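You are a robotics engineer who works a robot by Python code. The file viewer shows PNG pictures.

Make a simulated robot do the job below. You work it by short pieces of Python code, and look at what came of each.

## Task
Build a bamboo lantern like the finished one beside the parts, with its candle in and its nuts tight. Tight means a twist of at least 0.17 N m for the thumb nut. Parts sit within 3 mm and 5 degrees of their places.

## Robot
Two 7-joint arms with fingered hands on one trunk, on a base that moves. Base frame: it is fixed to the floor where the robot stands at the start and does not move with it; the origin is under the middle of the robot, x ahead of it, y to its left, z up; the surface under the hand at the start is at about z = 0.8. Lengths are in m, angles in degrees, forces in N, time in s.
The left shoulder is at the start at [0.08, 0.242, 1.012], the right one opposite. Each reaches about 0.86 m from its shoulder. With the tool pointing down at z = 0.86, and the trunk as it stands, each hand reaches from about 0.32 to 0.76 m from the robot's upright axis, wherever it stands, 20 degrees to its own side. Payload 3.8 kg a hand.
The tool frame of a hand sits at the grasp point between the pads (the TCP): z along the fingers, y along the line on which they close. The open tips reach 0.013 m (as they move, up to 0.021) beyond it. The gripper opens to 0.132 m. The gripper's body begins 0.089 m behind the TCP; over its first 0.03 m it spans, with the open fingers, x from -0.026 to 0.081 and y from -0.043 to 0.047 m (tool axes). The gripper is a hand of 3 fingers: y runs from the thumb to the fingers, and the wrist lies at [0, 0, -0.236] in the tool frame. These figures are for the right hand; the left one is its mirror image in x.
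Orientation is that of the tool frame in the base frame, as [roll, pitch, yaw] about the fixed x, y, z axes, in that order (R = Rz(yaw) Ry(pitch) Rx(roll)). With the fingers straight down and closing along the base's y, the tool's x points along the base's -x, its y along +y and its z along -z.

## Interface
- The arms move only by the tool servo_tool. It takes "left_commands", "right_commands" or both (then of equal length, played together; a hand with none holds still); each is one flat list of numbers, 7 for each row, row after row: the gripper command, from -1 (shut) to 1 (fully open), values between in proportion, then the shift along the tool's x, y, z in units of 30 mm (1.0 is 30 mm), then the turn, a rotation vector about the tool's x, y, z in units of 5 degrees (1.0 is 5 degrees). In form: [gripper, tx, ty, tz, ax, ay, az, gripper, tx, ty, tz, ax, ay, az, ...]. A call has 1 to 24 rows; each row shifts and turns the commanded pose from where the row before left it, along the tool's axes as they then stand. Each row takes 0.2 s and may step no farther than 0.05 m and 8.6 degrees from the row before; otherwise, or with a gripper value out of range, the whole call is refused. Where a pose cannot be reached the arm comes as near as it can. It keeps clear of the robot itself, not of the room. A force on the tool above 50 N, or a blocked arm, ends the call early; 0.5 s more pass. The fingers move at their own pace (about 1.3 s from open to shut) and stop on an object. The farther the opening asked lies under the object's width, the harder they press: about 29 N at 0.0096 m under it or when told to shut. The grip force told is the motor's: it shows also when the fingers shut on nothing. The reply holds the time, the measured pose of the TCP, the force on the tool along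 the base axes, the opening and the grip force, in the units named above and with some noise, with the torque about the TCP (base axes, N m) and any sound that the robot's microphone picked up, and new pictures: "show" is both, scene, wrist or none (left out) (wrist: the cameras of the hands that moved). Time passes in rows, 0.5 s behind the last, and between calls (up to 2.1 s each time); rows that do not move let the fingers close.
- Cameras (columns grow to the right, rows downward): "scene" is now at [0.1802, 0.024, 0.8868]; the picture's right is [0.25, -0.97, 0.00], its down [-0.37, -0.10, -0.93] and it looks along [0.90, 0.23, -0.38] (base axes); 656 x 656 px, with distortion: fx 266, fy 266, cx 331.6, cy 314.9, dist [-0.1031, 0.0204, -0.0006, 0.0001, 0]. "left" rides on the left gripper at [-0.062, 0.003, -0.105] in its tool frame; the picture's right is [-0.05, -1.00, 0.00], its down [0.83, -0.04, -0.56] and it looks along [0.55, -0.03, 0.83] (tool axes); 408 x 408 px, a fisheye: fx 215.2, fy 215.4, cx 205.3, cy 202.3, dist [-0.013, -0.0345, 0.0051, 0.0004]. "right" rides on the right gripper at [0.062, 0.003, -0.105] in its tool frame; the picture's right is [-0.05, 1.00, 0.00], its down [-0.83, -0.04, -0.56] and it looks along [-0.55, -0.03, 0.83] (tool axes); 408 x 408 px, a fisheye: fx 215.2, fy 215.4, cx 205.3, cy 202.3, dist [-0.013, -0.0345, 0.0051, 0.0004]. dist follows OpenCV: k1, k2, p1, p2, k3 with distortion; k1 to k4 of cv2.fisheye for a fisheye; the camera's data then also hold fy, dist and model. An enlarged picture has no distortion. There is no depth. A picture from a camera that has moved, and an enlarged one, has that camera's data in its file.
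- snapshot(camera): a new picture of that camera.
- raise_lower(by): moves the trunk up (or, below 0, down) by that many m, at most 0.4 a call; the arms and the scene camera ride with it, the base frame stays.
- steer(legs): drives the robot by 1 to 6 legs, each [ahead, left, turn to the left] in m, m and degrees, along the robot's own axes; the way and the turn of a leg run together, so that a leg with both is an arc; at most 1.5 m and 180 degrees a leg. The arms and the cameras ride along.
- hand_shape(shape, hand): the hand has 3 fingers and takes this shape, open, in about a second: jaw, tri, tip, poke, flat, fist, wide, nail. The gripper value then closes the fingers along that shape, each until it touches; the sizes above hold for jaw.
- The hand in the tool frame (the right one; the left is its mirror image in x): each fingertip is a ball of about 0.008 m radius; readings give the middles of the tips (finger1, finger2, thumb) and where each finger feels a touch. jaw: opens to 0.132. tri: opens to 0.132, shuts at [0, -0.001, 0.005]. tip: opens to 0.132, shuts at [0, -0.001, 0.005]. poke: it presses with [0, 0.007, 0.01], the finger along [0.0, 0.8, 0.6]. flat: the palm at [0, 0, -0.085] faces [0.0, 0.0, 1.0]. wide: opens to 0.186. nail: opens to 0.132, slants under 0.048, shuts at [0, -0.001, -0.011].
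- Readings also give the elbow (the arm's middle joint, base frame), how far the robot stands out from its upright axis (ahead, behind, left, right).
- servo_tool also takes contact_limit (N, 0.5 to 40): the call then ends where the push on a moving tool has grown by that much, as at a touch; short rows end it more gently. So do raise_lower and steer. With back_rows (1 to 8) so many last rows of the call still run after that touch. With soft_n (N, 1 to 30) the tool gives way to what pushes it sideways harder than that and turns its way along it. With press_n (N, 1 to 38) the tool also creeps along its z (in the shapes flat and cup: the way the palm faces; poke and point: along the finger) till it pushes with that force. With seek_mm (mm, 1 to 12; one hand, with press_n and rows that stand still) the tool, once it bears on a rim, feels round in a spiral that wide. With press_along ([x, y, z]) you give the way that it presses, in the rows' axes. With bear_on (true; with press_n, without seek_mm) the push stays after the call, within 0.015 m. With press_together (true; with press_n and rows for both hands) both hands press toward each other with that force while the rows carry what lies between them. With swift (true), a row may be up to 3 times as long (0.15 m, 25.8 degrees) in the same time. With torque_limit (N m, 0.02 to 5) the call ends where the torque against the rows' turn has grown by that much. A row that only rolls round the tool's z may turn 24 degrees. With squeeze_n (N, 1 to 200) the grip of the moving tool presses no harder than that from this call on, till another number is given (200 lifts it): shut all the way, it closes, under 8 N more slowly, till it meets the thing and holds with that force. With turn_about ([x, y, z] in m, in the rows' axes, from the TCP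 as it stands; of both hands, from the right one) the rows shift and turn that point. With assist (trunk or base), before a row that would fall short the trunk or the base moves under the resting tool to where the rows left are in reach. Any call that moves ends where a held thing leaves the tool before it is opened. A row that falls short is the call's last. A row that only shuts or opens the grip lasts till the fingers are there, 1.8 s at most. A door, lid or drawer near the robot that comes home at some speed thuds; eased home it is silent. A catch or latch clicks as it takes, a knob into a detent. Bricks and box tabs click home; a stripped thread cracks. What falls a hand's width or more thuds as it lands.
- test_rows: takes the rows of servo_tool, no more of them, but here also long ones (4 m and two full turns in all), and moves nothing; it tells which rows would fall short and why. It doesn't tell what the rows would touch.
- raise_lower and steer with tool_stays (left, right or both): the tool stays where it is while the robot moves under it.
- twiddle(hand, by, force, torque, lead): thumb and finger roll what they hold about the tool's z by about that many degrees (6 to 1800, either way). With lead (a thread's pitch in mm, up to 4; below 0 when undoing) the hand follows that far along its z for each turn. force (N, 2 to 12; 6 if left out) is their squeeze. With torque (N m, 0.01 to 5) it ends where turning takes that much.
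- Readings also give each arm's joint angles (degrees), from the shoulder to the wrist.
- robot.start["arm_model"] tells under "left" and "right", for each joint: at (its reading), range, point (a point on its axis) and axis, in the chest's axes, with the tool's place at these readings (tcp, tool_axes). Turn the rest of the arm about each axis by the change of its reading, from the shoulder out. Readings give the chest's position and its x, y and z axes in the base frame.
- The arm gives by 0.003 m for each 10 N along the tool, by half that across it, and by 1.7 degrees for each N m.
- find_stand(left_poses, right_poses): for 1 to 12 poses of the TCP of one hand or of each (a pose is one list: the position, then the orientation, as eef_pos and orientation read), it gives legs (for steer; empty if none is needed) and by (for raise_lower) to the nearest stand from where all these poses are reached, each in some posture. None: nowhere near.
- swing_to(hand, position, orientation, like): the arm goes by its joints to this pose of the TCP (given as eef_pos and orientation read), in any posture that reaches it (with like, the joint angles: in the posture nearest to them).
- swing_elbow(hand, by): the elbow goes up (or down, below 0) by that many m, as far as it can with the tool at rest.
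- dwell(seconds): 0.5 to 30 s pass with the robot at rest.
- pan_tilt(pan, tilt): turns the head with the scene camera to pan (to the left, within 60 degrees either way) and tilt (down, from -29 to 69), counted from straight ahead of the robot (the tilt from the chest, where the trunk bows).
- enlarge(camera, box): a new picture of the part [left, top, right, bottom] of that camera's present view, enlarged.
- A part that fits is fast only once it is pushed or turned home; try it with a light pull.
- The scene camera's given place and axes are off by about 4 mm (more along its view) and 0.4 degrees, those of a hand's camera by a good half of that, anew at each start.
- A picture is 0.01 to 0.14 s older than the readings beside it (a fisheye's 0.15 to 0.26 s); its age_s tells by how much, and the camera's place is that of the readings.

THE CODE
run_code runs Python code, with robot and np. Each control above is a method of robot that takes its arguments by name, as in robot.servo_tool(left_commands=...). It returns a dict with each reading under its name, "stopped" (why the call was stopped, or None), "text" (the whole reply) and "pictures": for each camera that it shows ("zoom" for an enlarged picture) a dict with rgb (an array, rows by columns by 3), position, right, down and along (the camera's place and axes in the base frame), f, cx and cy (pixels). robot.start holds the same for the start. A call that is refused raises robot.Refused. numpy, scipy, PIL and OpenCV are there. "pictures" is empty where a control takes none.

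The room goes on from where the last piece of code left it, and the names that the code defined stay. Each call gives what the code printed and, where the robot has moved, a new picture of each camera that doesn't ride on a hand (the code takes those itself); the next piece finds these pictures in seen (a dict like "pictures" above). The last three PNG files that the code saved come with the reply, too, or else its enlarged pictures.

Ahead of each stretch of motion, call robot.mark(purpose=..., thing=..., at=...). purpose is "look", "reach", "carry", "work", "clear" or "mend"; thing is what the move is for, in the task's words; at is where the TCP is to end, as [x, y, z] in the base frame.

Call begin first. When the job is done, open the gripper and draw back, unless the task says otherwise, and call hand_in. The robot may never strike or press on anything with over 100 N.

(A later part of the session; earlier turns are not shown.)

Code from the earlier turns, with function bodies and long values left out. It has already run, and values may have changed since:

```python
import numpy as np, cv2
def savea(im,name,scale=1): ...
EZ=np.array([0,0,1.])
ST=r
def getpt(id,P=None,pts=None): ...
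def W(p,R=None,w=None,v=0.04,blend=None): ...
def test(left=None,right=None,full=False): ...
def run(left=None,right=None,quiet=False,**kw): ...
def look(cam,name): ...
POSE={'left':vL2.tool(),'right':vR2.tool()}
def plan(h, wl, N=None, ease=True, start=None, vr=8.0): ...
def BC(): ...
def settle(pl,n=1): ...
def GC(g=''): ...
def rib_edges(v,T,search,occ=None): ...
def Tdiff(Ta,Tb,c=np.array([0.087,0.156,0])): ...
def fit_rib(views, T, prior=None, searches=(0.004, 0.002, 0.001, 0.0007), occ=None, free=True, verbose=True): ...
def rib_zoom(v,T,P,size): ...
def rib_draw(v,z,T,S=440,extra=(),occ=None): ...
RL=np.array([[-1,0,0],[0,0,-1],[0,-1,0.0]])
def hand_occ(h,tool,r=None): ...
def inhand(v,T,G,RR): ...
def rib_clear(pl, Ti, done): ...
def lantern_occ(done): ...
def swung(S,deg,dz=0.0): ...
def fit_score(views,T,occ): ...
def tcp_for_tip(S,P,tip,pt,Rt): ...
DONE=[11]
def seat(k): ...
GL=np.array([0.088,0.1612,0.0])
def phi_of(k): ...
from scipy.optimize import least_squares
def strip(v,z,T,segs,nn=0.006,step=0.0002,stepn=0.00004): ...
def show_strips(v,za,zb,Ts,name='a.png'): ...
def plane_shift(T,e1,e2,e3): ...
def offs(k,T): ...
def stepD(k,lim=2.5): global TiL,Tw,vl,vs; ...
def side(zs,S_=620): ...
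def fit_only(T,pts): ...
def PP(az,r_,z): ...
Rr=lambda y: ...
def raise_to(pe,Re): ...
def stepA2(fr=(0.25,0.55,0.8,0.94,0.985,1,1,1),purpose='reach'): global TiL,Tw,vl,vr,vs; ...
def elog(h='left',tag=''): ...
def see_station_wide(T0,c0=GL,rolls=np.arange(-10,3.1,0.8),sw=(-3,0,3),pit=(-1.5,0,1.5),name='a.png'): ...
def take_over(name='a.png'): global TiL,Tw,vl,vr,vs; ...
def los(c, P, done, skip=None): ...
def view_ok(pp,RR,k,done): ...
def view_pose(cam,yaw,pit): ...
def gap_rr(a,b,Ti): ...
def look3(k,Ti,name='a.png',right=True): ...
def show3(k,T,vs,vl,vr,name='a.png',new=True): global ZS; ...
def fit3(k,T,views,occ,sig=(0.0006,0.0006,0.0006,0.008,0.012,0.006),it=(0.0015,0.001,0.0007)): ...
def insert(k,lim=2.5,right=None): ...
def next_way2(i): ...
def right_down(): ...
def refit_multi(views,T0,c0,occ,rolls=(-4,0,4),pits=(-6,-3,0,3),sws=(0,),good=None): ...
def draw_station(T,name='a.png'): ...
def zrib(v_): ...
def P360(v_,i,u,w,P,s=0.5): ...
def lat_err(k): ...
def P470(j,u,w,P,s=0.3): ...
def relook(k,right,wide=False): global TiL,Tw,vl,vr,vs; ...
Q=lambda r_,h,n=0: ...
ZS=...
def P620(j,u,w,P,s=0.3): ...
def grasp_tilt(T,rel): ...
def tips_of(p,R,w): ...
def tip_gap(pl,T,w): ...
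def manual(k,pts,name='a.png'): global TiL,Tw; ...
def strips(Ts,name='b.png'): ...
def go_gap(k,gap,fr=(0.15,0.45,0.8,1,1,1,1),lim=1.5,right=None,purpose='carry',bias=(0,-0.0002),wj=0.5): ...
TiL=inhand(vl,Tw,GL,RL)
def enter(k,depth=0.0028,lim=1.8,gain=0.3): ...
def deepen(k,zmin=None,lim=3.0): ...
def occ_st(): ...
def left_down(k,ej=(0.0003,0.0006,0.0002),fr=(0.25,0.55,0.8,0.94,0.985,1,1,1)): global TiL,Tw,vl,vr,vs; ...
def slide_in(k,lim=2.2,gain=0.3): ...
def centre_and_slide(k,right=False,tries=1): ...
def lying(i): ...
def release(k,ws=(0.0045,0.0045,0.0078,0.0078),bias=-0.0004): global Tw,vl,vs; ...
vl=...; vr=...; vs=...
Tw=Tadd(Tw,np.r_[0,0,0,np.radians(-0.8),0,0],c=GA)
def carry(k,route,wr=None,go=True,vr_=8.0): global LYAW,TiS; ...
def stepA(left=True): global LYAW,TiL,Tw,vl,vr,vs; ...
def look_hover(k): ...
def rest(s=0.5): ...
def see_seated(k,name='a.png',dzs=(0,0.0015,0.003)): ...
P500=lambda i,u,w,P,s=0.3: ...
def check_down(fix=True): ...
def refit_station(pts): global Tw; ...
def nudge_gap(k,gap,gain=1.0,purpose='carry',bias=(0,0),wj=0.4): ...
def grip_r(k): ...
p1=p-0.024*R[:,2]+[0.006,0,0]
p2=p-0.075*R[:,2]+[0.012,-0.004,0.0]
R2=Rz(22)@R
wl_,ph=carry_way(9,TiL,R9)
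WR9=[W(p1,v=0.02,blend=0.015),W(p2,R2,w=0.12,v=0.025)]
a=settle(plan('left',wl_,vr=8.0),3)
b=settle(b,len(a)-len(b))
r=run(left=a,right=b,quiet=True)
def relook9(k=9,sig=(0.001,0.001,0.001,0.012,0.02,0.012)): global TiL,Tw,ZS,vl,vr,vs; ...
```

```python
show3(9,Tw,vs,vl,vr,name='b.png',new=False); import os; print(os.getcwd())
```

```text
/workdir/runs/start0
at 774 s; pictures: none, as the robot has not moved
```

View /workdir/runs/start0/b.png

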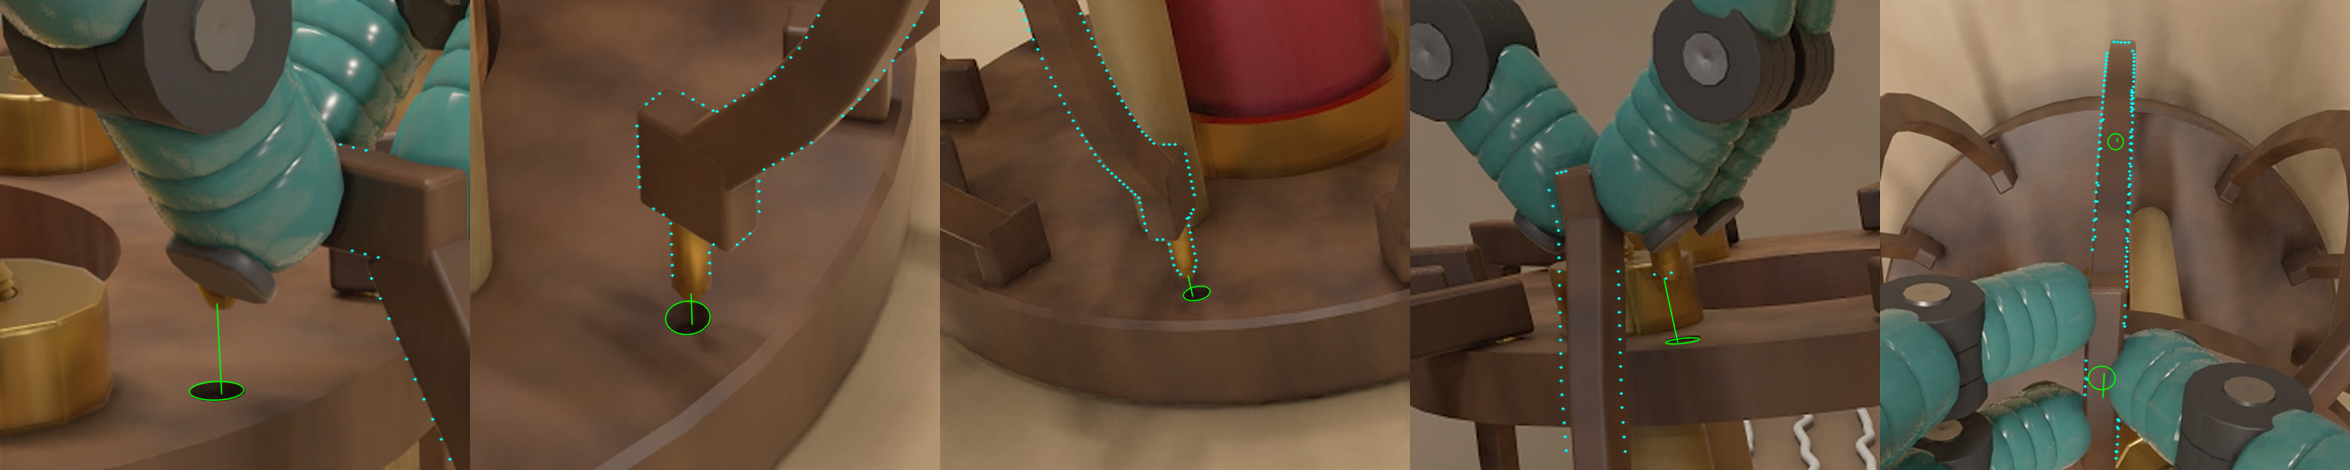

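```python
def relook9(k=9,sig=(0.0008,0.0008,0.0008,0.008,0.012,0.008)):
    global Tw,vs,vl,vr,TiL,ZS
    T,vs,vl,vr=look3(k,TiL,right=True); occ=show3(k,T,vs,vl,vr,name=None)
    ZS=[ZS[0],(vs,rib_zoom(vs,T,(0.088,-0.003,0),30)),(vr,rib_zoom(vr,T,(0.088,-0.003,0),22)),ZS[1]]
    rib_zoom(vs,T,(0.11,0.07,0),130)
    Tw=fit3(k,T,[vs,vl,vr],occ,sig=sig); TiL=inhand(vl,Tw,GL,RL); show3(k,Tw,vs,vl,vr,new=False); print('score',round(fit_score([vs,vl,vr],Tw,occ)))
go_gap(9,0.002,fr=(0.2,0.55,0.85,1,1,1),bias=(0,0),wj=0.4,lim=2.0); relook9(); print(np.round(lat_err(9),4))
```

```text
None [-0.1, 0.3, -0.3] [[-0.0122, 0.0079, 0.0057], [0.0115, 0.008, 0.0052], [-0.0005, -0.0116, 0.004]] 0.0026 12.2
left gap reading - command [-0.2  0.5  0.4]
lantern moved [0. 0.] mm 0.0 deg; rms 0.00 [('Lh', 0, [0.0, 0.0, 0.0], [0.0, 0.0, 0.0])]
lantern moved [-0. -0.] mm -0.0 deg; rms 0.58 [('Rh', 2, [0.5, 1.0, 0.5], [0.04, -0.03, -0.02])]
foot [-0.4  1.4 -0.2] top [-0.6  6.  -0.3] deg [-0.01 -0.01  0.1 ]
cost 33.3 pts [ 0.3  0.6 -0.1 -0.5 -0.3  0.1]
foot [-0.1  1.9  0.5] top [-0.4  6.4 -0.3] deg [-0.26 -0.23  0.15]
left TCP in rib (r,h,n) - nominal [-2.2  0.6 -1.1] rib rot [-2.74  0.75 -0.35]
score 272
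[0.0005 0.0005 0.0008 0.0019]
at 776 s; pictures: scene, a.png
```

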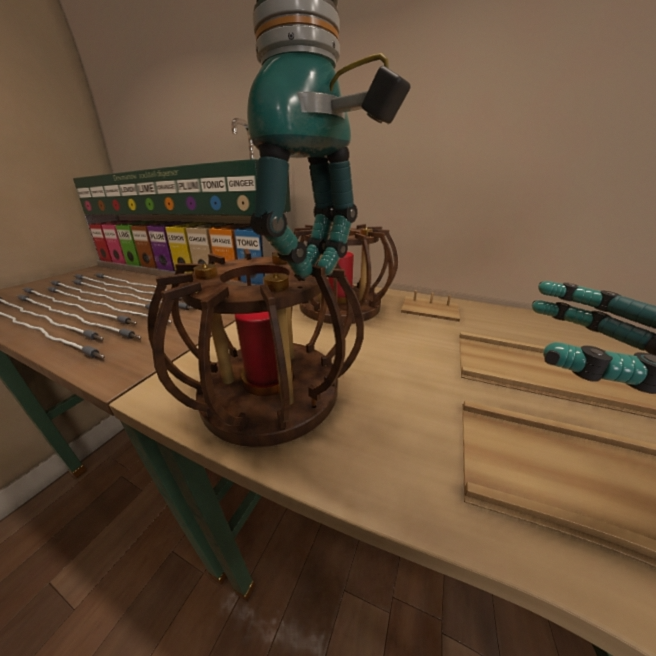

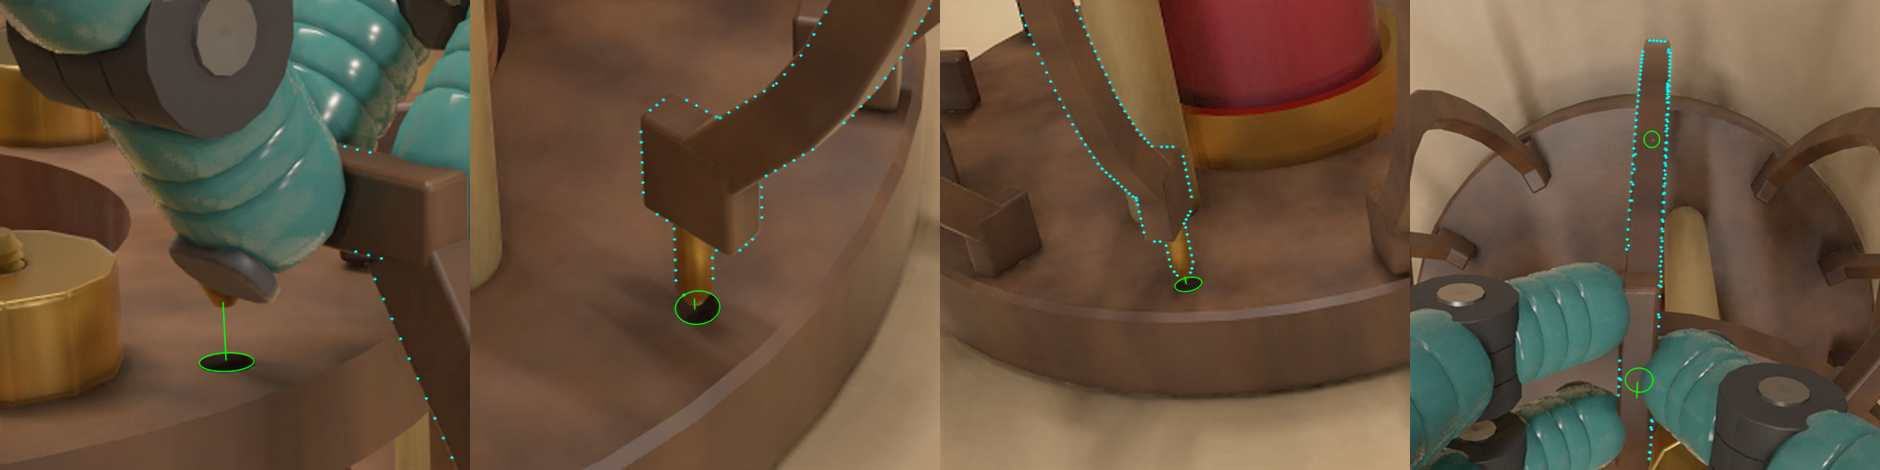

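```python
r=slide_in(9)
try: relook9()
except Exception as e:
    import traceback; traceback.print_exc()
```

```text
slide 0.0114 None [-0.2, -0.3, -1.4] [[-0.011, 0.0069, 0.0048], [0.0116, 0.0054, 0.005], [0.0001, -0.0091, 0.0033]] 0.0021
left in reading - command [-1.2  0.4  0.8]
lantern moved [0. 0.] mm 0.0 deg; rms 0.00 [('Lh', 0, [0.0, 0.0, 0.0], [0.0, 0.0, 0.0])]
lantern moved [0. 0.] mm 0.0 deg; rms 0.00 [('Rh', 0, [0.0, 0.0, 0.0], [0.0, 0.0, 0.0])]
foot [ 0.7 -8.7  1.2] top [ 0.4 -4.1  0.5] deg [-0.21 -0.26  0.12]
cost 62.2 pts [-0.4  0.4 -0.2  0.1  0.3  0.1]
foot [ 0.5 -8.4  0.9] top [ 0.1 -3.8  0.4] deg [-0.18 -0.04  0.17]
left TCP in rib (r,h,n) - nominal [-1.9  0.3 -0.9] rib rot [-2.7   0.96 -0.31]
score 199
at 778 s; pictures: scene, a.png
```

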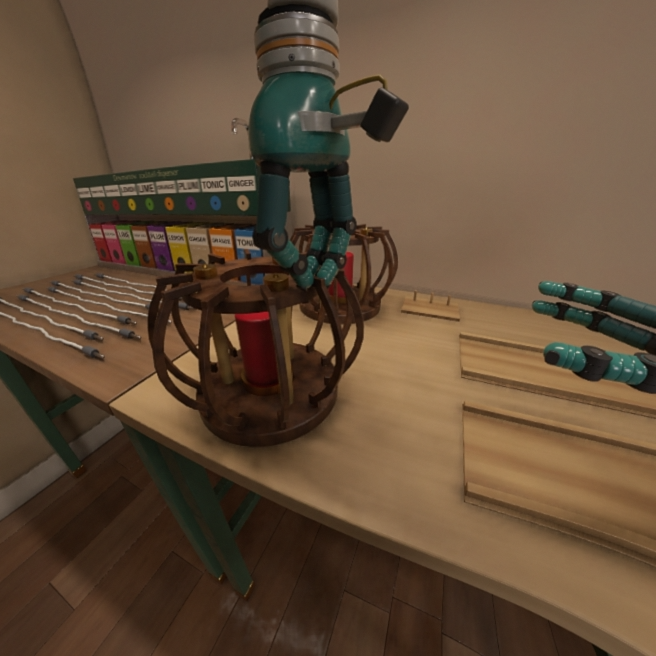

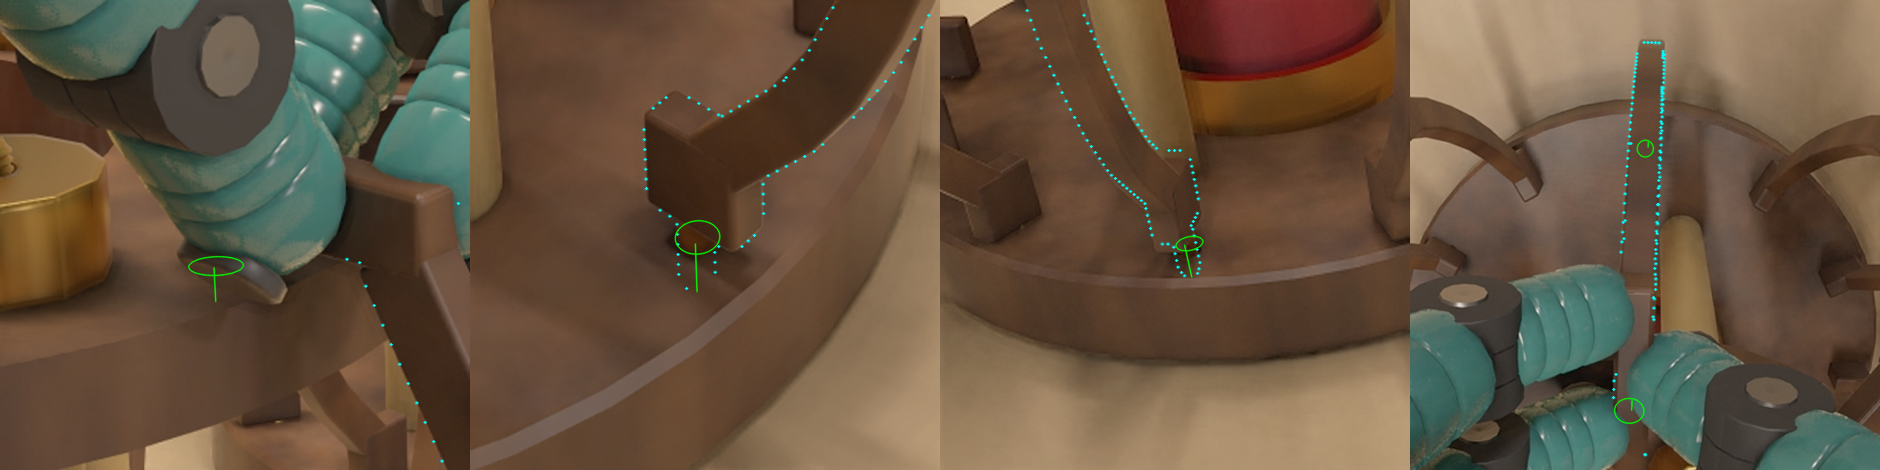

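```python
try: print(release(9))
except Exception as e:
    import traceback; traceback.print_exc()
```

```text
lat [ 0.2 -0.4 -0.5] None [-0.3, -0.4, 0.1] None
lantern moved [0. 0.] mm 0.0 deg; rms 0.00 [('Lh', 0, [0.0, 0.0, 0.0], [0.0, 0.0, 0.0])]
rib fit [('scene', 212, 180, 0.14, 0, [-1.0, 0.0, 0.7], [-0.0, 0.02, 0.01]), ('left', 208, 144, 0.18, 0, [0.4, 0.2, -0.4], [0.0, -0.04, -0.0])] sd foot,top [[0.49, 0.65, 0.53], [0.42, 0.66, 0.51]]
off seat: top pin (r,h,n) [0.1 0.3 0.1] foot [-0.   0.3  1.3] deg [-0.6  2.  -0.1]
9 scene swing [-0.5  2.  -0.1] [ 0.2  0.1 -0.2] [42, 48, 59, 52, 43, 49, 70, 99, 89, 66, 59, 51, 42]
[ 0.0001  0.0003 -0.0004 -0.0108  0.0345 -0.0011]
at 780 s; pictures: scene, a.png
```

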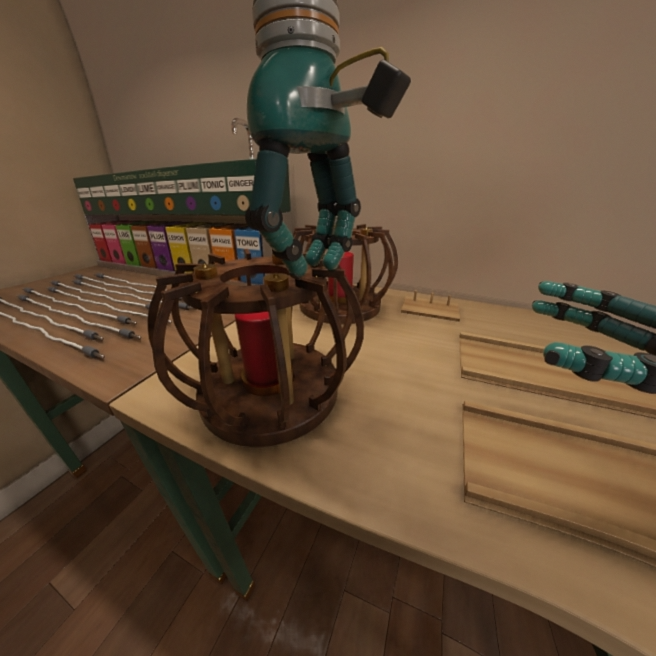

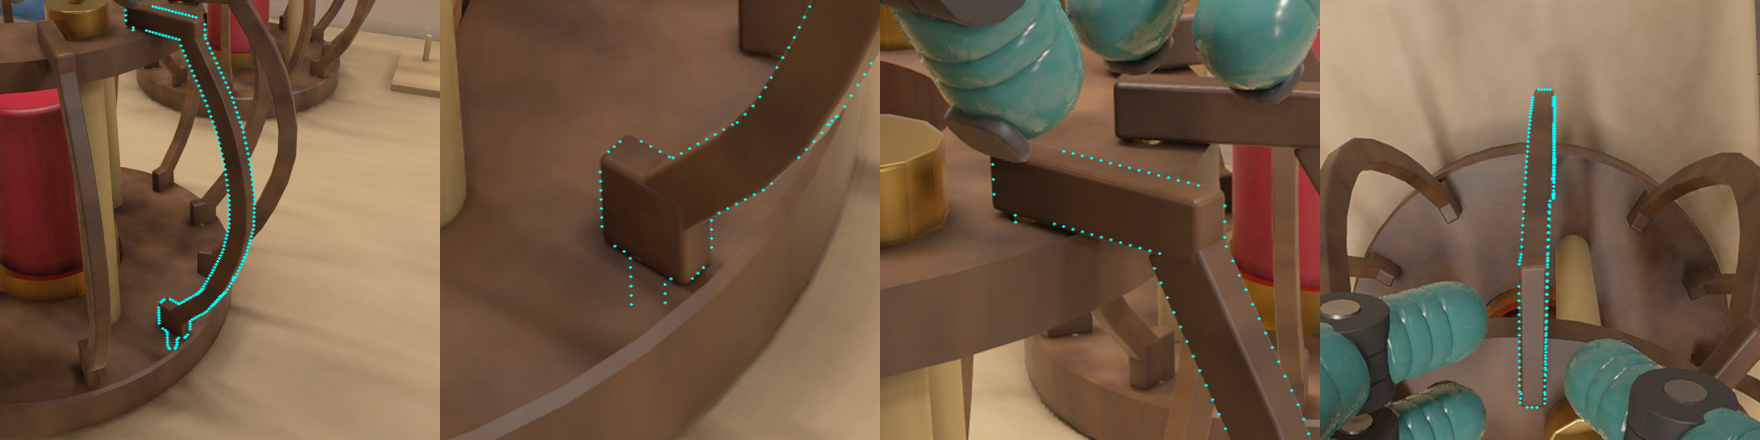

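```python
p,R=POSE['left']; print(p,DONE)
pe=p+[0.0,-0.02,0.125]
a=settle(plan('left',[W(p+0.025*EZ,v=0.015,blend=0.015),W(pe,w=0.125,v=0.03)]),3); print(len(a),[round(x[2],2) for x in a])
if test(left=a):
    robot.mark(purpose='clear',thing='lantern',at=list(pe)); r=run(left=a,quiet=True); print(r['stopped'],r['left_eef_pos'],r['left_gripper_width'],r['left_joint angles'])
    s=robot.snapshot(camera='left')['pictures']['left']
    from PIL import Image
    Image.fromarray(s['rgb']).resize((1020,1020),Image.LANCZOS).save('a.png')
```

```text
[0.27   0.3116 1.0045] [11, 3, 2, 1, 0, 4, 5, 6, 7, 8, 10, 9]
10 [-0.76, -0.76, 0.89, 0.89, 0.89, 0.89, 0.89, 0.89, 0.89, 0.89]
rows 10 | every row is in reach
None [0.2715, 0.2932, 1.1318] 0.1239 [110.0, 41.6, -64.4, 92.5, -74.1, 100.7, -137.3]
at 783 s; pictures: scene, a.png
```

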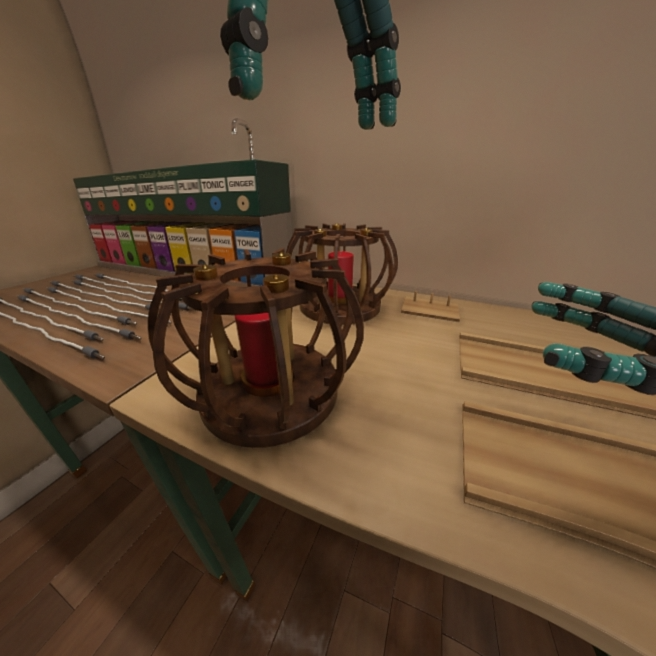

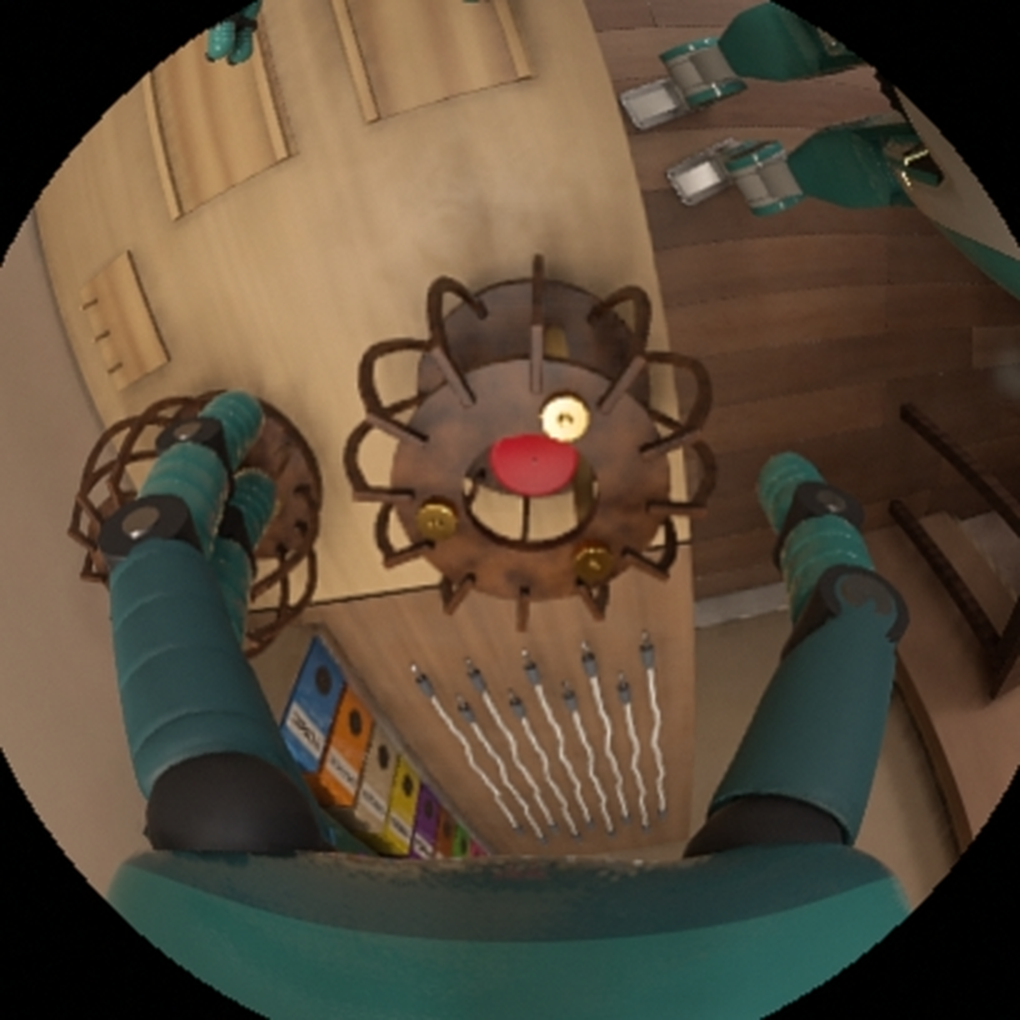

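```python
vs=look('scene','Sf'); vl=look('left','Lf'); vr=look('right','Rf'); VV=[vs,vl,vr]
sw={11:0.5,3:-1.3,2:1.6,1:-2.0,0:0.7,4:0.6,5:-0.3,6:1.0,7:-0.4,8:2.0,10:0.2,9:2.0}; sw=np.array([sw[k] for k in range(12)]); dz=np.zeros(12)
ZZ={}
for k in range(12):
    S=seat(k)
    ZZ['l',k]=rib_zoom(vl,S,(0.10,0.12,0),68)
    ZZ['r',k]=rib_zoom(vr,S,(0.105,0.085,0),100)
    ZZ['s',k]=rib_zoom(vs,S,(0.10,0.125,0),100); rib_zoom(vs,S,(0.11,0.04,0),100)
OC=[np.vstack([lantern_occ([j for j in range(12) if j!=k]),hand_occ('left',vl.tool()),hand_occ('right',vr.tool())]) for k in range(12)]
print([v.d for v in VV])
for s in (0.003,0.002,0.0013,0.001):
    Es=[]
    for k in range(12):
        T=swung(seat(k),sw[k],dz[k])
        for i,v_ in enumerate(VV):
            E=rib_edges(v_,T,s,OC[k])
            if E: Es.append((k,i,np.array([e[0] for e in E]),np.array([e[1] for e in E]),np.array([e[2] for e in E])))
    def res(x):
        o=[]; PR=[v_.pose(x[24+6*i:30+6*i]) for i,v_ in enumerate(VV)]; TT_=[swung(seat(k),x[k],x[12+k]) for k in range(12)]
        for k,i,S_,m,w in Es:
            p,R=PR[i]; T2=TT_[k]; e=np.sum(((T2[0]+S_@T2[1].T-p)@R)*m,1)/0.0004; o.append(np.sqrt(w)*e/np.sqrt(1+(e/1.5)**2)**0.7*0.6)
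        o.append(x[:12]/5); o.append(x[12:24]/0.002); o.append(x[24:]/np.tile([0.002]*3+[0.004]*3,3))
        return np.concatenate(o)
    x0=np.r_[sw,dz,np.concatenate([v_.d for v_ in VV])]
    sol=least_squares(res,x0,x_scale=np.r_[[1]*12,[1e-3]*12,np.tile([1e-3]*3+[3e-3]*3,3)]); x=sol.x; sw=x[:12]; dz=x[12:24]
    for i,v_ in enumerate(VV): v_.d=x[24+6*i:30+6*i]
    print(s,'swing',sw.round(1),'dz',(dz*1000).round(1))
sd=np.sqrt(np.diag(np.linalg.inv(sol.jac.T@sol.jac))); print('sd',sd[:12].round(2),(sd[12:24]*1000).round(2)); print([(np.array(v_.d)*1000).round(1) for v_ in VV])
print([[sum(len(e[4]) for e in Es if e[0]==k and e[1]==i) for k in range(12)] for i in range(3)])
for nm,key,v_ in (('a.png','l',vl),('b.png','s',vs)):
    ims=[rib_draw(v_,ZZ[key,k],swung(seat(k),sw[k],dz[k]),400,occ=OC[k]) for k in range(12)]
    savea(np.vstack([np.hstack(ims[4*j:4*j+4]) for j in range(3)]),nm,1)
```

```text
[array([0., 0., 0., 0., 0., 0.]), array([0., 0., 0., 0., 0., 0.]), array([0., 0., 0., 0., 0., 0.])]
0.003 swing [-0.4 -1.1  1.5 -1.4  0.1  0.4  0.7 -0.7  1.8  2.6 -0.6  0.4] dz [-0.1 -0.2 -0.1 -0.4 -0.2 -0.2  0.   0.2  0.3  0.   0.1  0.1]
0.002 swing [-0.5 -1.1  1.5 -1.4  0.1  0.4  0.7 -0.6  1.8  2.6 -0.6  0.5] dz [-0.1 -0.1 -0.1 -0.3 -0.3 -0.2 -0.   0.3  0.3  0.1  0.1  0. ]
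0.0013 swing [-0.5 -1.1  1.5 -1.4  0.1  0.4  0.6 -0.6  1.8  2.6 -0.6  0.5] dz [-0.1 -0.2 -0.1 -0.3 -0.2 -0.2 -0.1  0.4  0.3  0.1  0.1  0. ]
0.001 swing [-0.5 -1.1  1.5 -1.3  0.1  0.4  0.6 -0.6  1.8  2.6 -0.6  0.5] dz [-0.1 -0.2 -0.1 -0.3 -0.2 -0.2 -0.1  0.4  0.3  0.1  0.1  0.1]
sd [0.25 0.22 0.17 0.19 0.19 0.19 0.24 0.19 0.14 0.13 0.15 0.21] [0.53 0.53 0.55 0.53 0.53 0.53 0.52 0.52 0.53 0.53 0.53 0.52]
[array([ 0.9, -0.2,  0.6, -2. ,  2. ,  2.8]), array([ 0.9,  1.3, -0.6, -6.5,  0.8,  1.2]), array([-0.1,  1.7,  0.3, -1. , -1.9,  2.1])]
[[126, 19, 50, 84, 122, 149, 207, 200, 171, 216, 201, 128], [173, 114, 113, 180, 79, 103, 160, 200, 200, 225, 203, 195], [338, 151, 97, 45, 11, 134, 146, 307, 251, 200, 199, 233]]
at 783 s; pictures: a.png, b.png
```

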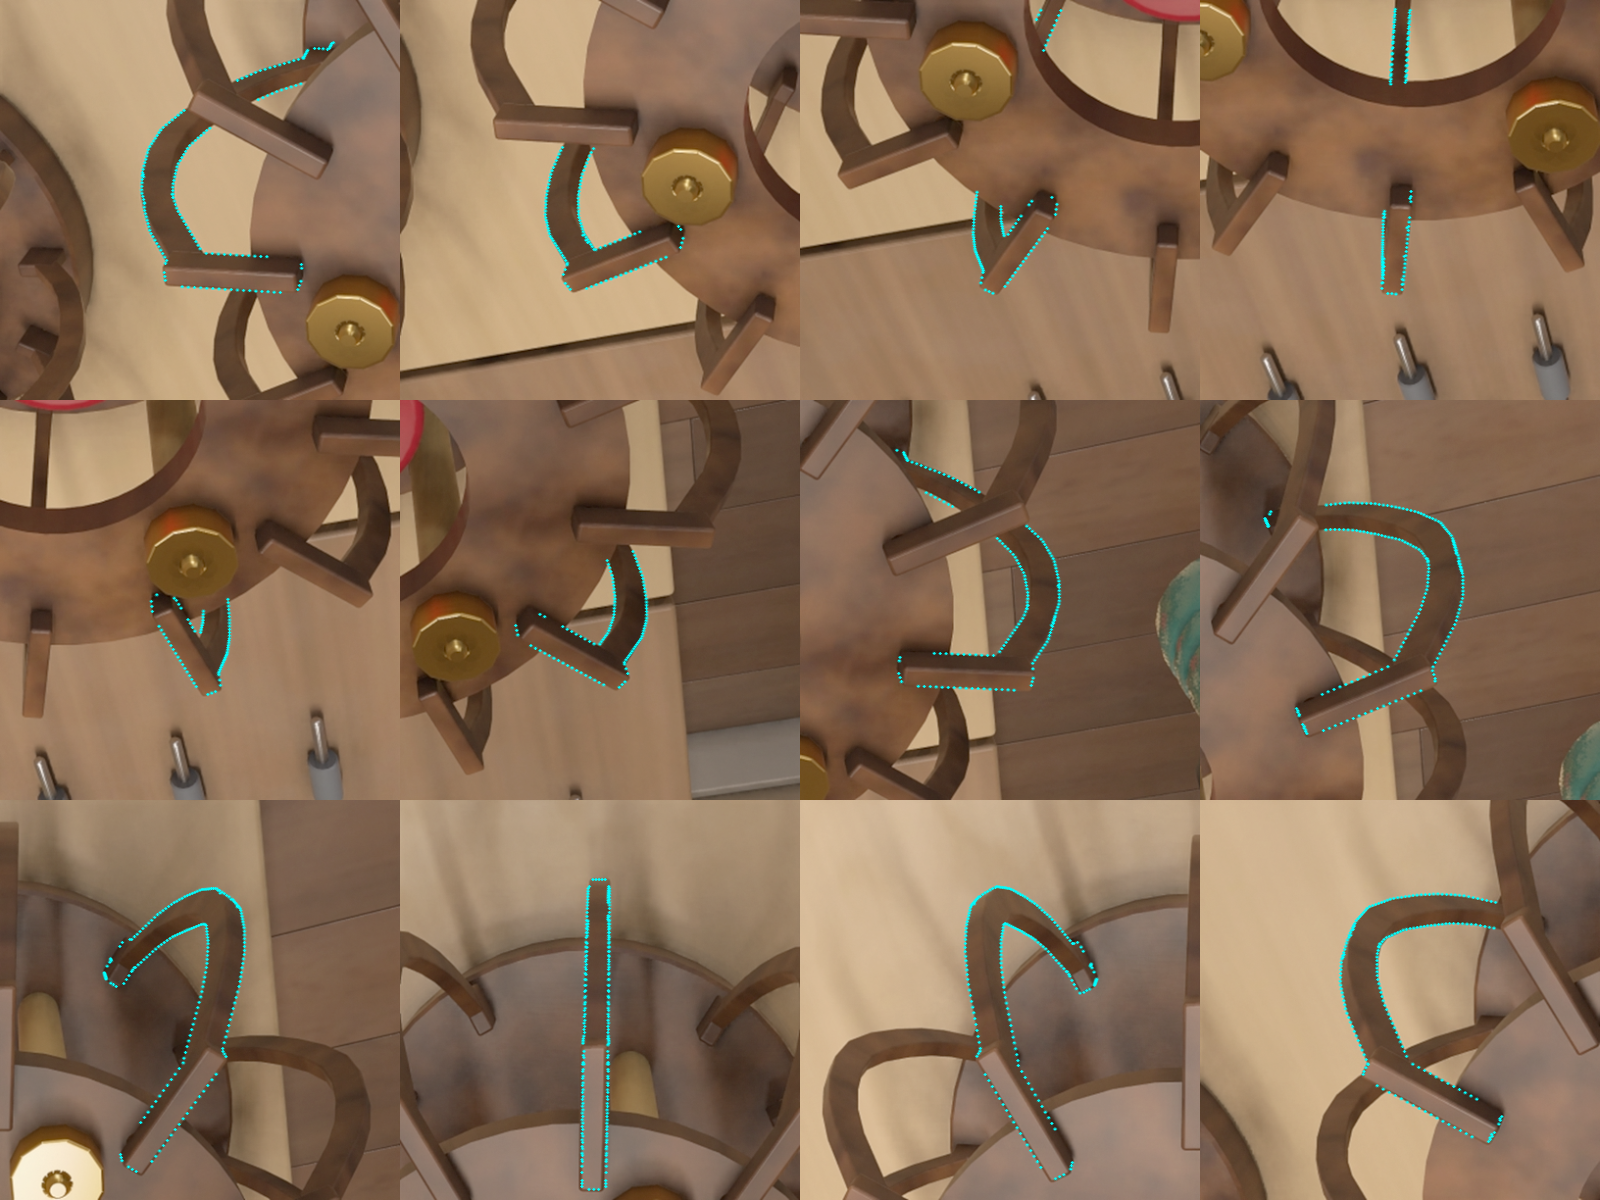

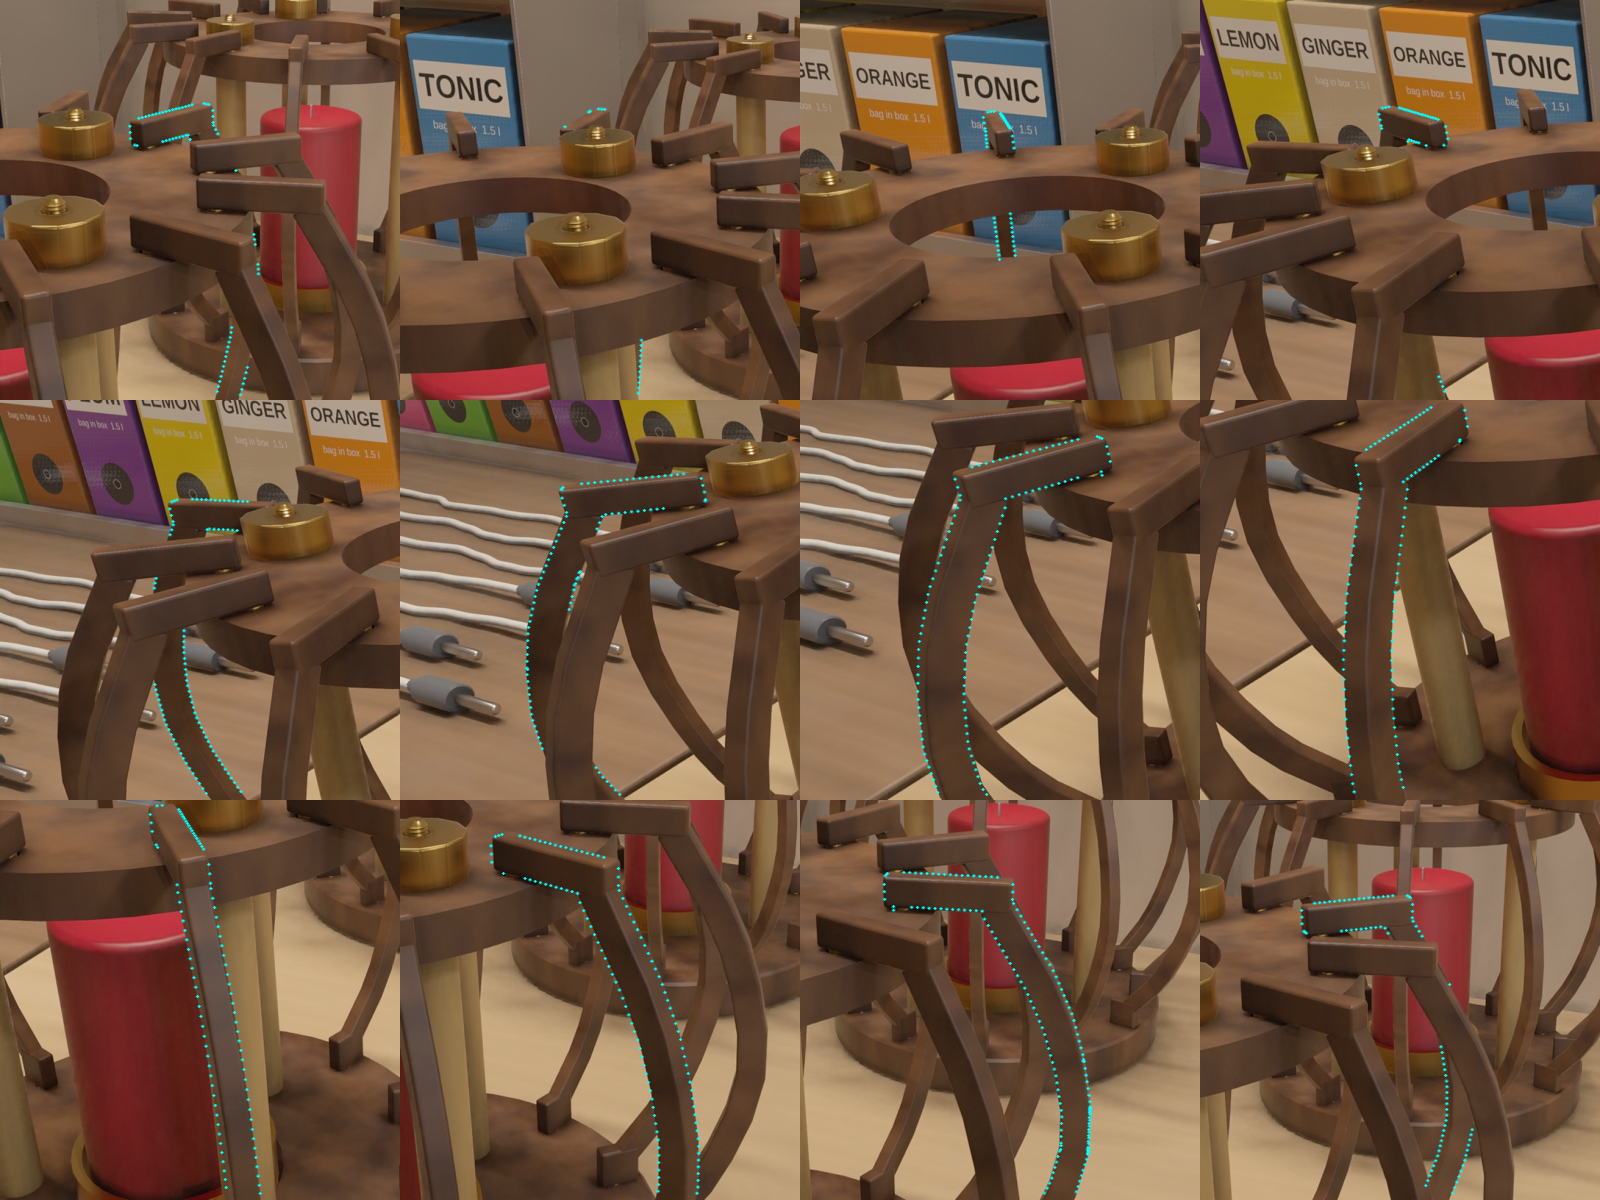

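```python
c=BC(); print(c,GC('1'))
for k in range(12):
    B=getpt(('B',k)); G=getpt(('G',k,'1')); er=(B-c)*[1,1,0]; er/=np.linalg.norm(er); S=seat(k); en=np.cross(er,EZ); en*=np.sign(en@S[1][:,2])
    T0=swung(S,sw[k],dz[k])
    T=fit_rib(VV,T0,prior=(None,T0,[0.0006,0.001,0.001,0.006,0.03,0.005]),occ=OC[k],free=False,searches=(0.001,0.0007),verbose=False)
    o=[]
    for P in ((0.0861,0,0),(0.129,0.075,0),(0.108,0.085,0),(0.1028,0.16,0),(0.072,0.152,0),(0,0.08,0)):
        X=T[0]+T[1]@np.array(P); o.append(round((X-c)@en*1000,1))
    print(k,'ring hole n',round((G-c)@en*1000,2),'n of foot,bow,middle,corner,top pin,axis',o,'deg',np.degrees(Tdiff(S,T)[3:]).round(1))
```

```text
[0.2827 0.396  0.8227] [0.2831 0.3962 0.9746]
0 ring hole n -0.51 n of foot,bow,middle,corner,top pin,axis [np.float64(0.3), np.float64(-0.2), np.float64(-0.2), np.float64(-0.6), np.float64(-0.6), np.float64(-0.1)] deg [-0.1 -0.1 -0.3]
1 ring hole n -0.32 n of foot,bow,middle,corner,top pin,axis [np.float64(-0.7), np.float64(0.8), np.float64(0.2), np.float64(0.3), np.float64(-0.6), np.float64(-3.1)] deg [ 0.3 -1.8 -0.2]
2 ring hole n -0.12 n of foot,bow,middle,corner,top pin,axis [np.float64(-0.2), np.float64(-1.6), np.float64(-1.0), np.float64(-0.9), np.float64(0.1), np.float64(2.4)] deg [-0.   1.7 -0.2]
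3 ring hole n 0.02 n of foot,bow,middle,corner,top pin,axis [np.float64(-0.0), np.float64(1.2), np.float64(0.7), np.float64(0.6), np.float64(-0.2), np.float64(-2.2)] deg [ 0.1 -1.6 -0.3]
4 ring hole n 0.08 n of foot,bow,middle,corner,top pin,axis [np.float64(-0.2), np.float64(-0.1), np.float64(-0.1), np.float64(0.1), np.float64(0.1), np.float64(0.1)] deg [ 0.1 -0.  -0.3]
5 ring hole n 0.04 n of foot,bow,middle,corner,top pin,axis [np.float64(-0.1), np.float64(-0.2), np.float64(-0.2), np.float64(-0.2), np.float64(-0.2), np.float64(0.1)] deg [-0.   0.  -0.3]
6 ring hole n -0.1 n of foot,bow,middle,corner,top pin,axis [np.float64(0.1), np.float64(-0.7), np.float64(-0.4), np.float64(-0.3), np.float64(0.3), np.float64(1.6)] deg [ 0.   0.9 -0.2]
7 ring hole n -0.29 n of foot,bow,middle,corner,top pin,axis [np.float64(-0.3), np.float64(0.1), np.float64(-0.0), np.float64(0.1), np.float64(-0.0), np.float64(-0.5)] deg [ 0.2 -0.4  0.2]
8 ring hole n -0.49 n of foot,bow,middle,corner,top pin,axis [np.float64(-0.1), np.float64(-2.0), np.float64(-1.3), np.float64(-1.5), np.float64(-0.4), np.float64(2.6)] deg [-0.1  2.  -0.3]
9 ring hole n -0.64 n of foot,bow,middle,corner,top pin,axis [np.float64(0.1), np.float64(-2.5), np.float64(-1.7), np.float64(-2.2), np.float64(-0.8), np.float64(3.0)] deg [-0.3  2.4 -0. ]
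10 ring hole n -0.7 n of foot,bow,middle,corner,top pin,axis [np.float64(0.2), np.float64(0.1), np.float64(-0.0), np.float64(-0.3), np.float64(-0.4), np.float64(-0.4)] deg [ 0.1 -0.3 -0. ]
11 ring hole n -0.65 n of foot,bow,middle,corner,top pin,axis [np.float64(-0.4), np.float64(-0.8), np.float64(-0.7), np.float64(-1.0), np.float64(-0.8), np.float64(-0.1)] deg [ 0.1  0.2 -0.3]
at 783 s; pictures: none, as the robot has not moved
```

```python
print(POSE['left'],POSE['right'],ST['left_fingertips'],ST['right_fingertips'],seat(9))
```

```text
(array([0.2706, 0.2922, 1.1301]), array([[ 0.1895,  0.9812,  0.0363],
       [ 0.9818, -0.1891, -0.0155],
       [-0.0083,  0.0386, -0.9992]])) (array([0.3412, 0.0939, 0.9613]), array([[ 0.0125,  0.995 ,  0.0993],
       [-0.004 , -0.0993,  0.995 ],
       [ 0.9999, -0.0128,  0.0027]])) [[-0.0118, 0.0698, 0.0048], [0.0123, 0.0699, 0.0046], [0.0001, -0.072, 0.0039]] [[0.0121, 0.0676, 0.0049], [-0.0117, 0.0676, 0.0042], [0.0004, -0.069, 0.0031]] (array([0.2826, 0.3961, 0.8233]), array([[-0.173 ,  0.0044, -0.9849],
       [-0.9849,  0.0001,  0.1731],
       [ 0.0009,  1.    ,  0.0043]]))
at 783 s; pictures: none, as the robot has not moved
```

```python
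S=seat(9); p,R=POSE['left']; pt,Rt=vl.tool(); tip=np.array([0.0123,0.0225,0.005])
q=tcp_for_tip(S,(0.098,0.158,-0.0172),tip,pt,Rt); print(q,p,pt)
a=settle(plan('left',[W(q+0.035*EZ,w=0.030,v=0.035,blend=0.025),W(q,v=0.012)]),3); print(len(a),[(round(x[0][2],3),round(x[2],2)) for x in a])
# clearance of the hand from the lantern along the way
OL=lantern_occ(range(12)); rr={'left_fingertips':[[-0.012,0.0225,0.005],[0.0123,0.0225,0.005],[0,-0.024,0.004]]}
oc=hand_occ('left',(q+(pt-p),Rt),rr); D=np.linalg.norm(oc[:,None,:3]-OL[None,:,:3],axis=2)-oc[:,3,None]-OL[None,:,3]; print((D.min(1)*1000).round(0)[[0,5,15,20,30,35]])
if test(left=a):
    robot.mark(purpose='mend',thing='rib',at=list(q)); r=run(left=a,quiet=True); print(r['stopped'],r['left_ft_force'],r['left_fingertips'],r.get('left_touch')); elog('left','beside')
```

```text
[0.257  0.2863 0.9853] [0.2706 0.2922 1.1301] [0.2724 0.2948 1.1304]
11 [(np.float64(1.122), -0.55), (np.float64(1.097), -0.55), (np.float64(1.063), -0.55), (np.float64(1.03), -0.55), (np.float64(1.009), -0.55), (np.float64(0.997), -0.55), (np.float64(0.988), -0.55), (np.float64(0.985), -0.55), (np.float64(0.985), -0.55), (np.float64(0.985), -0.55), (np.float64(0.985), -0.55)]
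[12. 28.  1. 12. 15. 12.]
rows 11 | every row is in reach
None [0.3, -0.7, 0.3] [[-0.012, 0.0222, 0.0049], [0.0125, 0.0222, 0.004], [-0.0001, -0.024, 0.0044]] None
left beside reading - command [-0.6  0.2 -0.3]
at 785 s; pictures: scene
```

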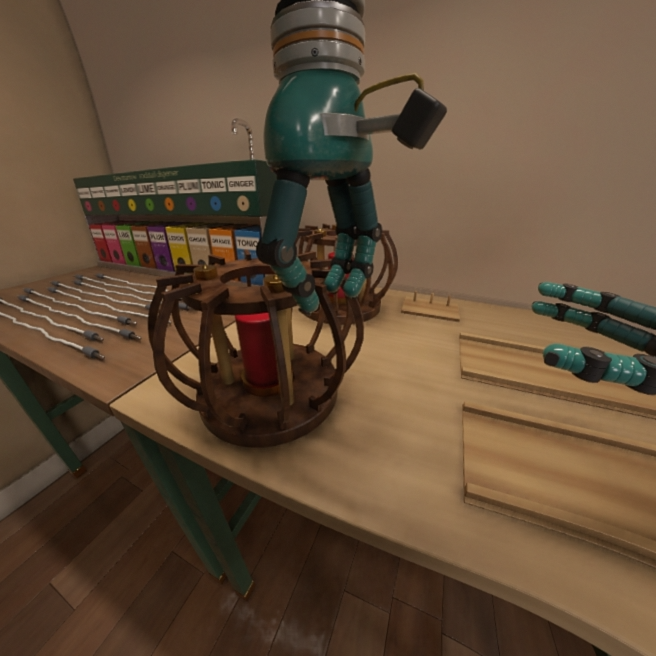

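```python
def remeasure(ks_free=(9,),use=(6,7,8,9,10,11,0),name='a.png'):
    global vs,vl,vr,VV,sw,ZZ
    old=[v_.d.copy() for v_ in VV]
    vs=look('scene','Sf'); vl=look('left','Lf'); vr=look('right','Rf'); VV=[vs,vl,vr]; vs.d=old[0]; vr.d=old[2]
    for k in use:
        S=seat(k)
        for v_,P,sz in ((vl,(0.11,0.10,0),110),(vr,(0.105,0.085,0),100),(vs,(0.10,0.125,0),100),(vs,(0.11,0.04,0),100)):
            try: ZZ[v_.cam,k,P[1]]=rib_zoom(v_,S,P,sz)
            except Exception as e: pass
    OC={k:np.vstack([lantern_occ([j for j in range(12) if j!=k]),hand_occ('left',vl.tool()),hand_occ('right',vr.tool())]) for k in use}
    s9=sw.copy()
    sc=[(fit_score([vr,vs],swung(seat(9),a_,dz[9]),OC[9]),a_) for a_ in np.arange(-4,4.1,0.5)]; s9[9]=max(sc)[1]
    for s in (0.0025,0.0015,0.001):
        Es=[]
        for k in use:
            T=swung(seat(k),s9[k],dz[k])
            for i,v_ in enumerate(VV):
                E=rib_edges(v_,T,s,OC[k])
                if E: Es.append((k,i,np.array([e[0] for e in E]),np.array([e[1] for e in E]),np.array([e[2] for e in E])))
        def res(x):
            o=[]; PR=[v_.pose(x[12+6*i:18+6*i]) for i,v_ in enumerate(VV)]; TT_={k:swung(seat(k),x[k],dz[k]) for k in use}
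            for k,i,S_,m,w in Es:
                p,R=PR[i]; T2=TT_[k]; e=np.sum(((T2[0]+S_@T2[1].T-p)@R)*m,1)/0.0004; o.append(np.sqrt(w)*e/np.sqrt(1+(e/1.5)**2)**0.7*0.6)
            o.append((x[:12]-sw)/np.array([5 if k in ks_free else 0.3 for k in range(12)])); o.append(x[12:]/np.tile([0.002]*3+[0.004]*3,3))
            return np.concatenate(o)
        x=least_squares(res,np.r_[s9,np.concatenate([v_.d for v_ in VV])],x_scale=np.r_[[1]*12,np.tile([1e-3]*3+[3e-3]*3,3)]).x; s9=x[:12]
        for i,v_ in enumerate(VV): v_.d=x[12+6*i:18+6*i]
    sw=s9; print('swing',sw.round(1),[(np.array(v_.d)*1000).round(1) for v_ in VV])
    S=seat(9); T=swung(S,sw[9],dz[9]); pt,Rt=vl.tool(); tp=pt+Rt@np.array(ST['left_fingertips'][1]); print('tip in seat',(S[1].T@(tp-S[0])*1000).round(1),'tip in rib',(T[1].T@(tp-T[0])*1000).round(1))
    z1=rib_zoom(vl,S,(0.098,0.158,-0.006),60); z2=rib_zoom(vr,S,(0.098,0.155,-0.006),30)
    savea(np.hstack([rib_draw(vl,z1,T,470,occ=OC[9]),rib_draw(vr,z2,T,470,occ=OC[9]),rib_draw(vl,ZZ['left',9,0.10],T,470,occ=OC[9]),rib_draw(vr,ZZ['right',9,0.085],T,470,occ=OC[9])]),name,1)
remeasure()
```

```text
swing [-0.5 -1.1  1.5 -1.3  0.1  0.4  0.7 -0.5  1.9  1.9 -0.4  0.4] [array([ 0.8, -0.4,  0.7, -1.3,  2.1,  2.8]), array([ 0.8, -0.1,  0.8, -3.2, -0.6,  3.1]), array([ 0.8,  2.3,  0.7, -1.4, -0.5,  2.9])]
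tip in seat [100.1 159.1 -15.5] tip in rib [100.6 159.1 -14.6]
at 785 s; pictures: a.png
```

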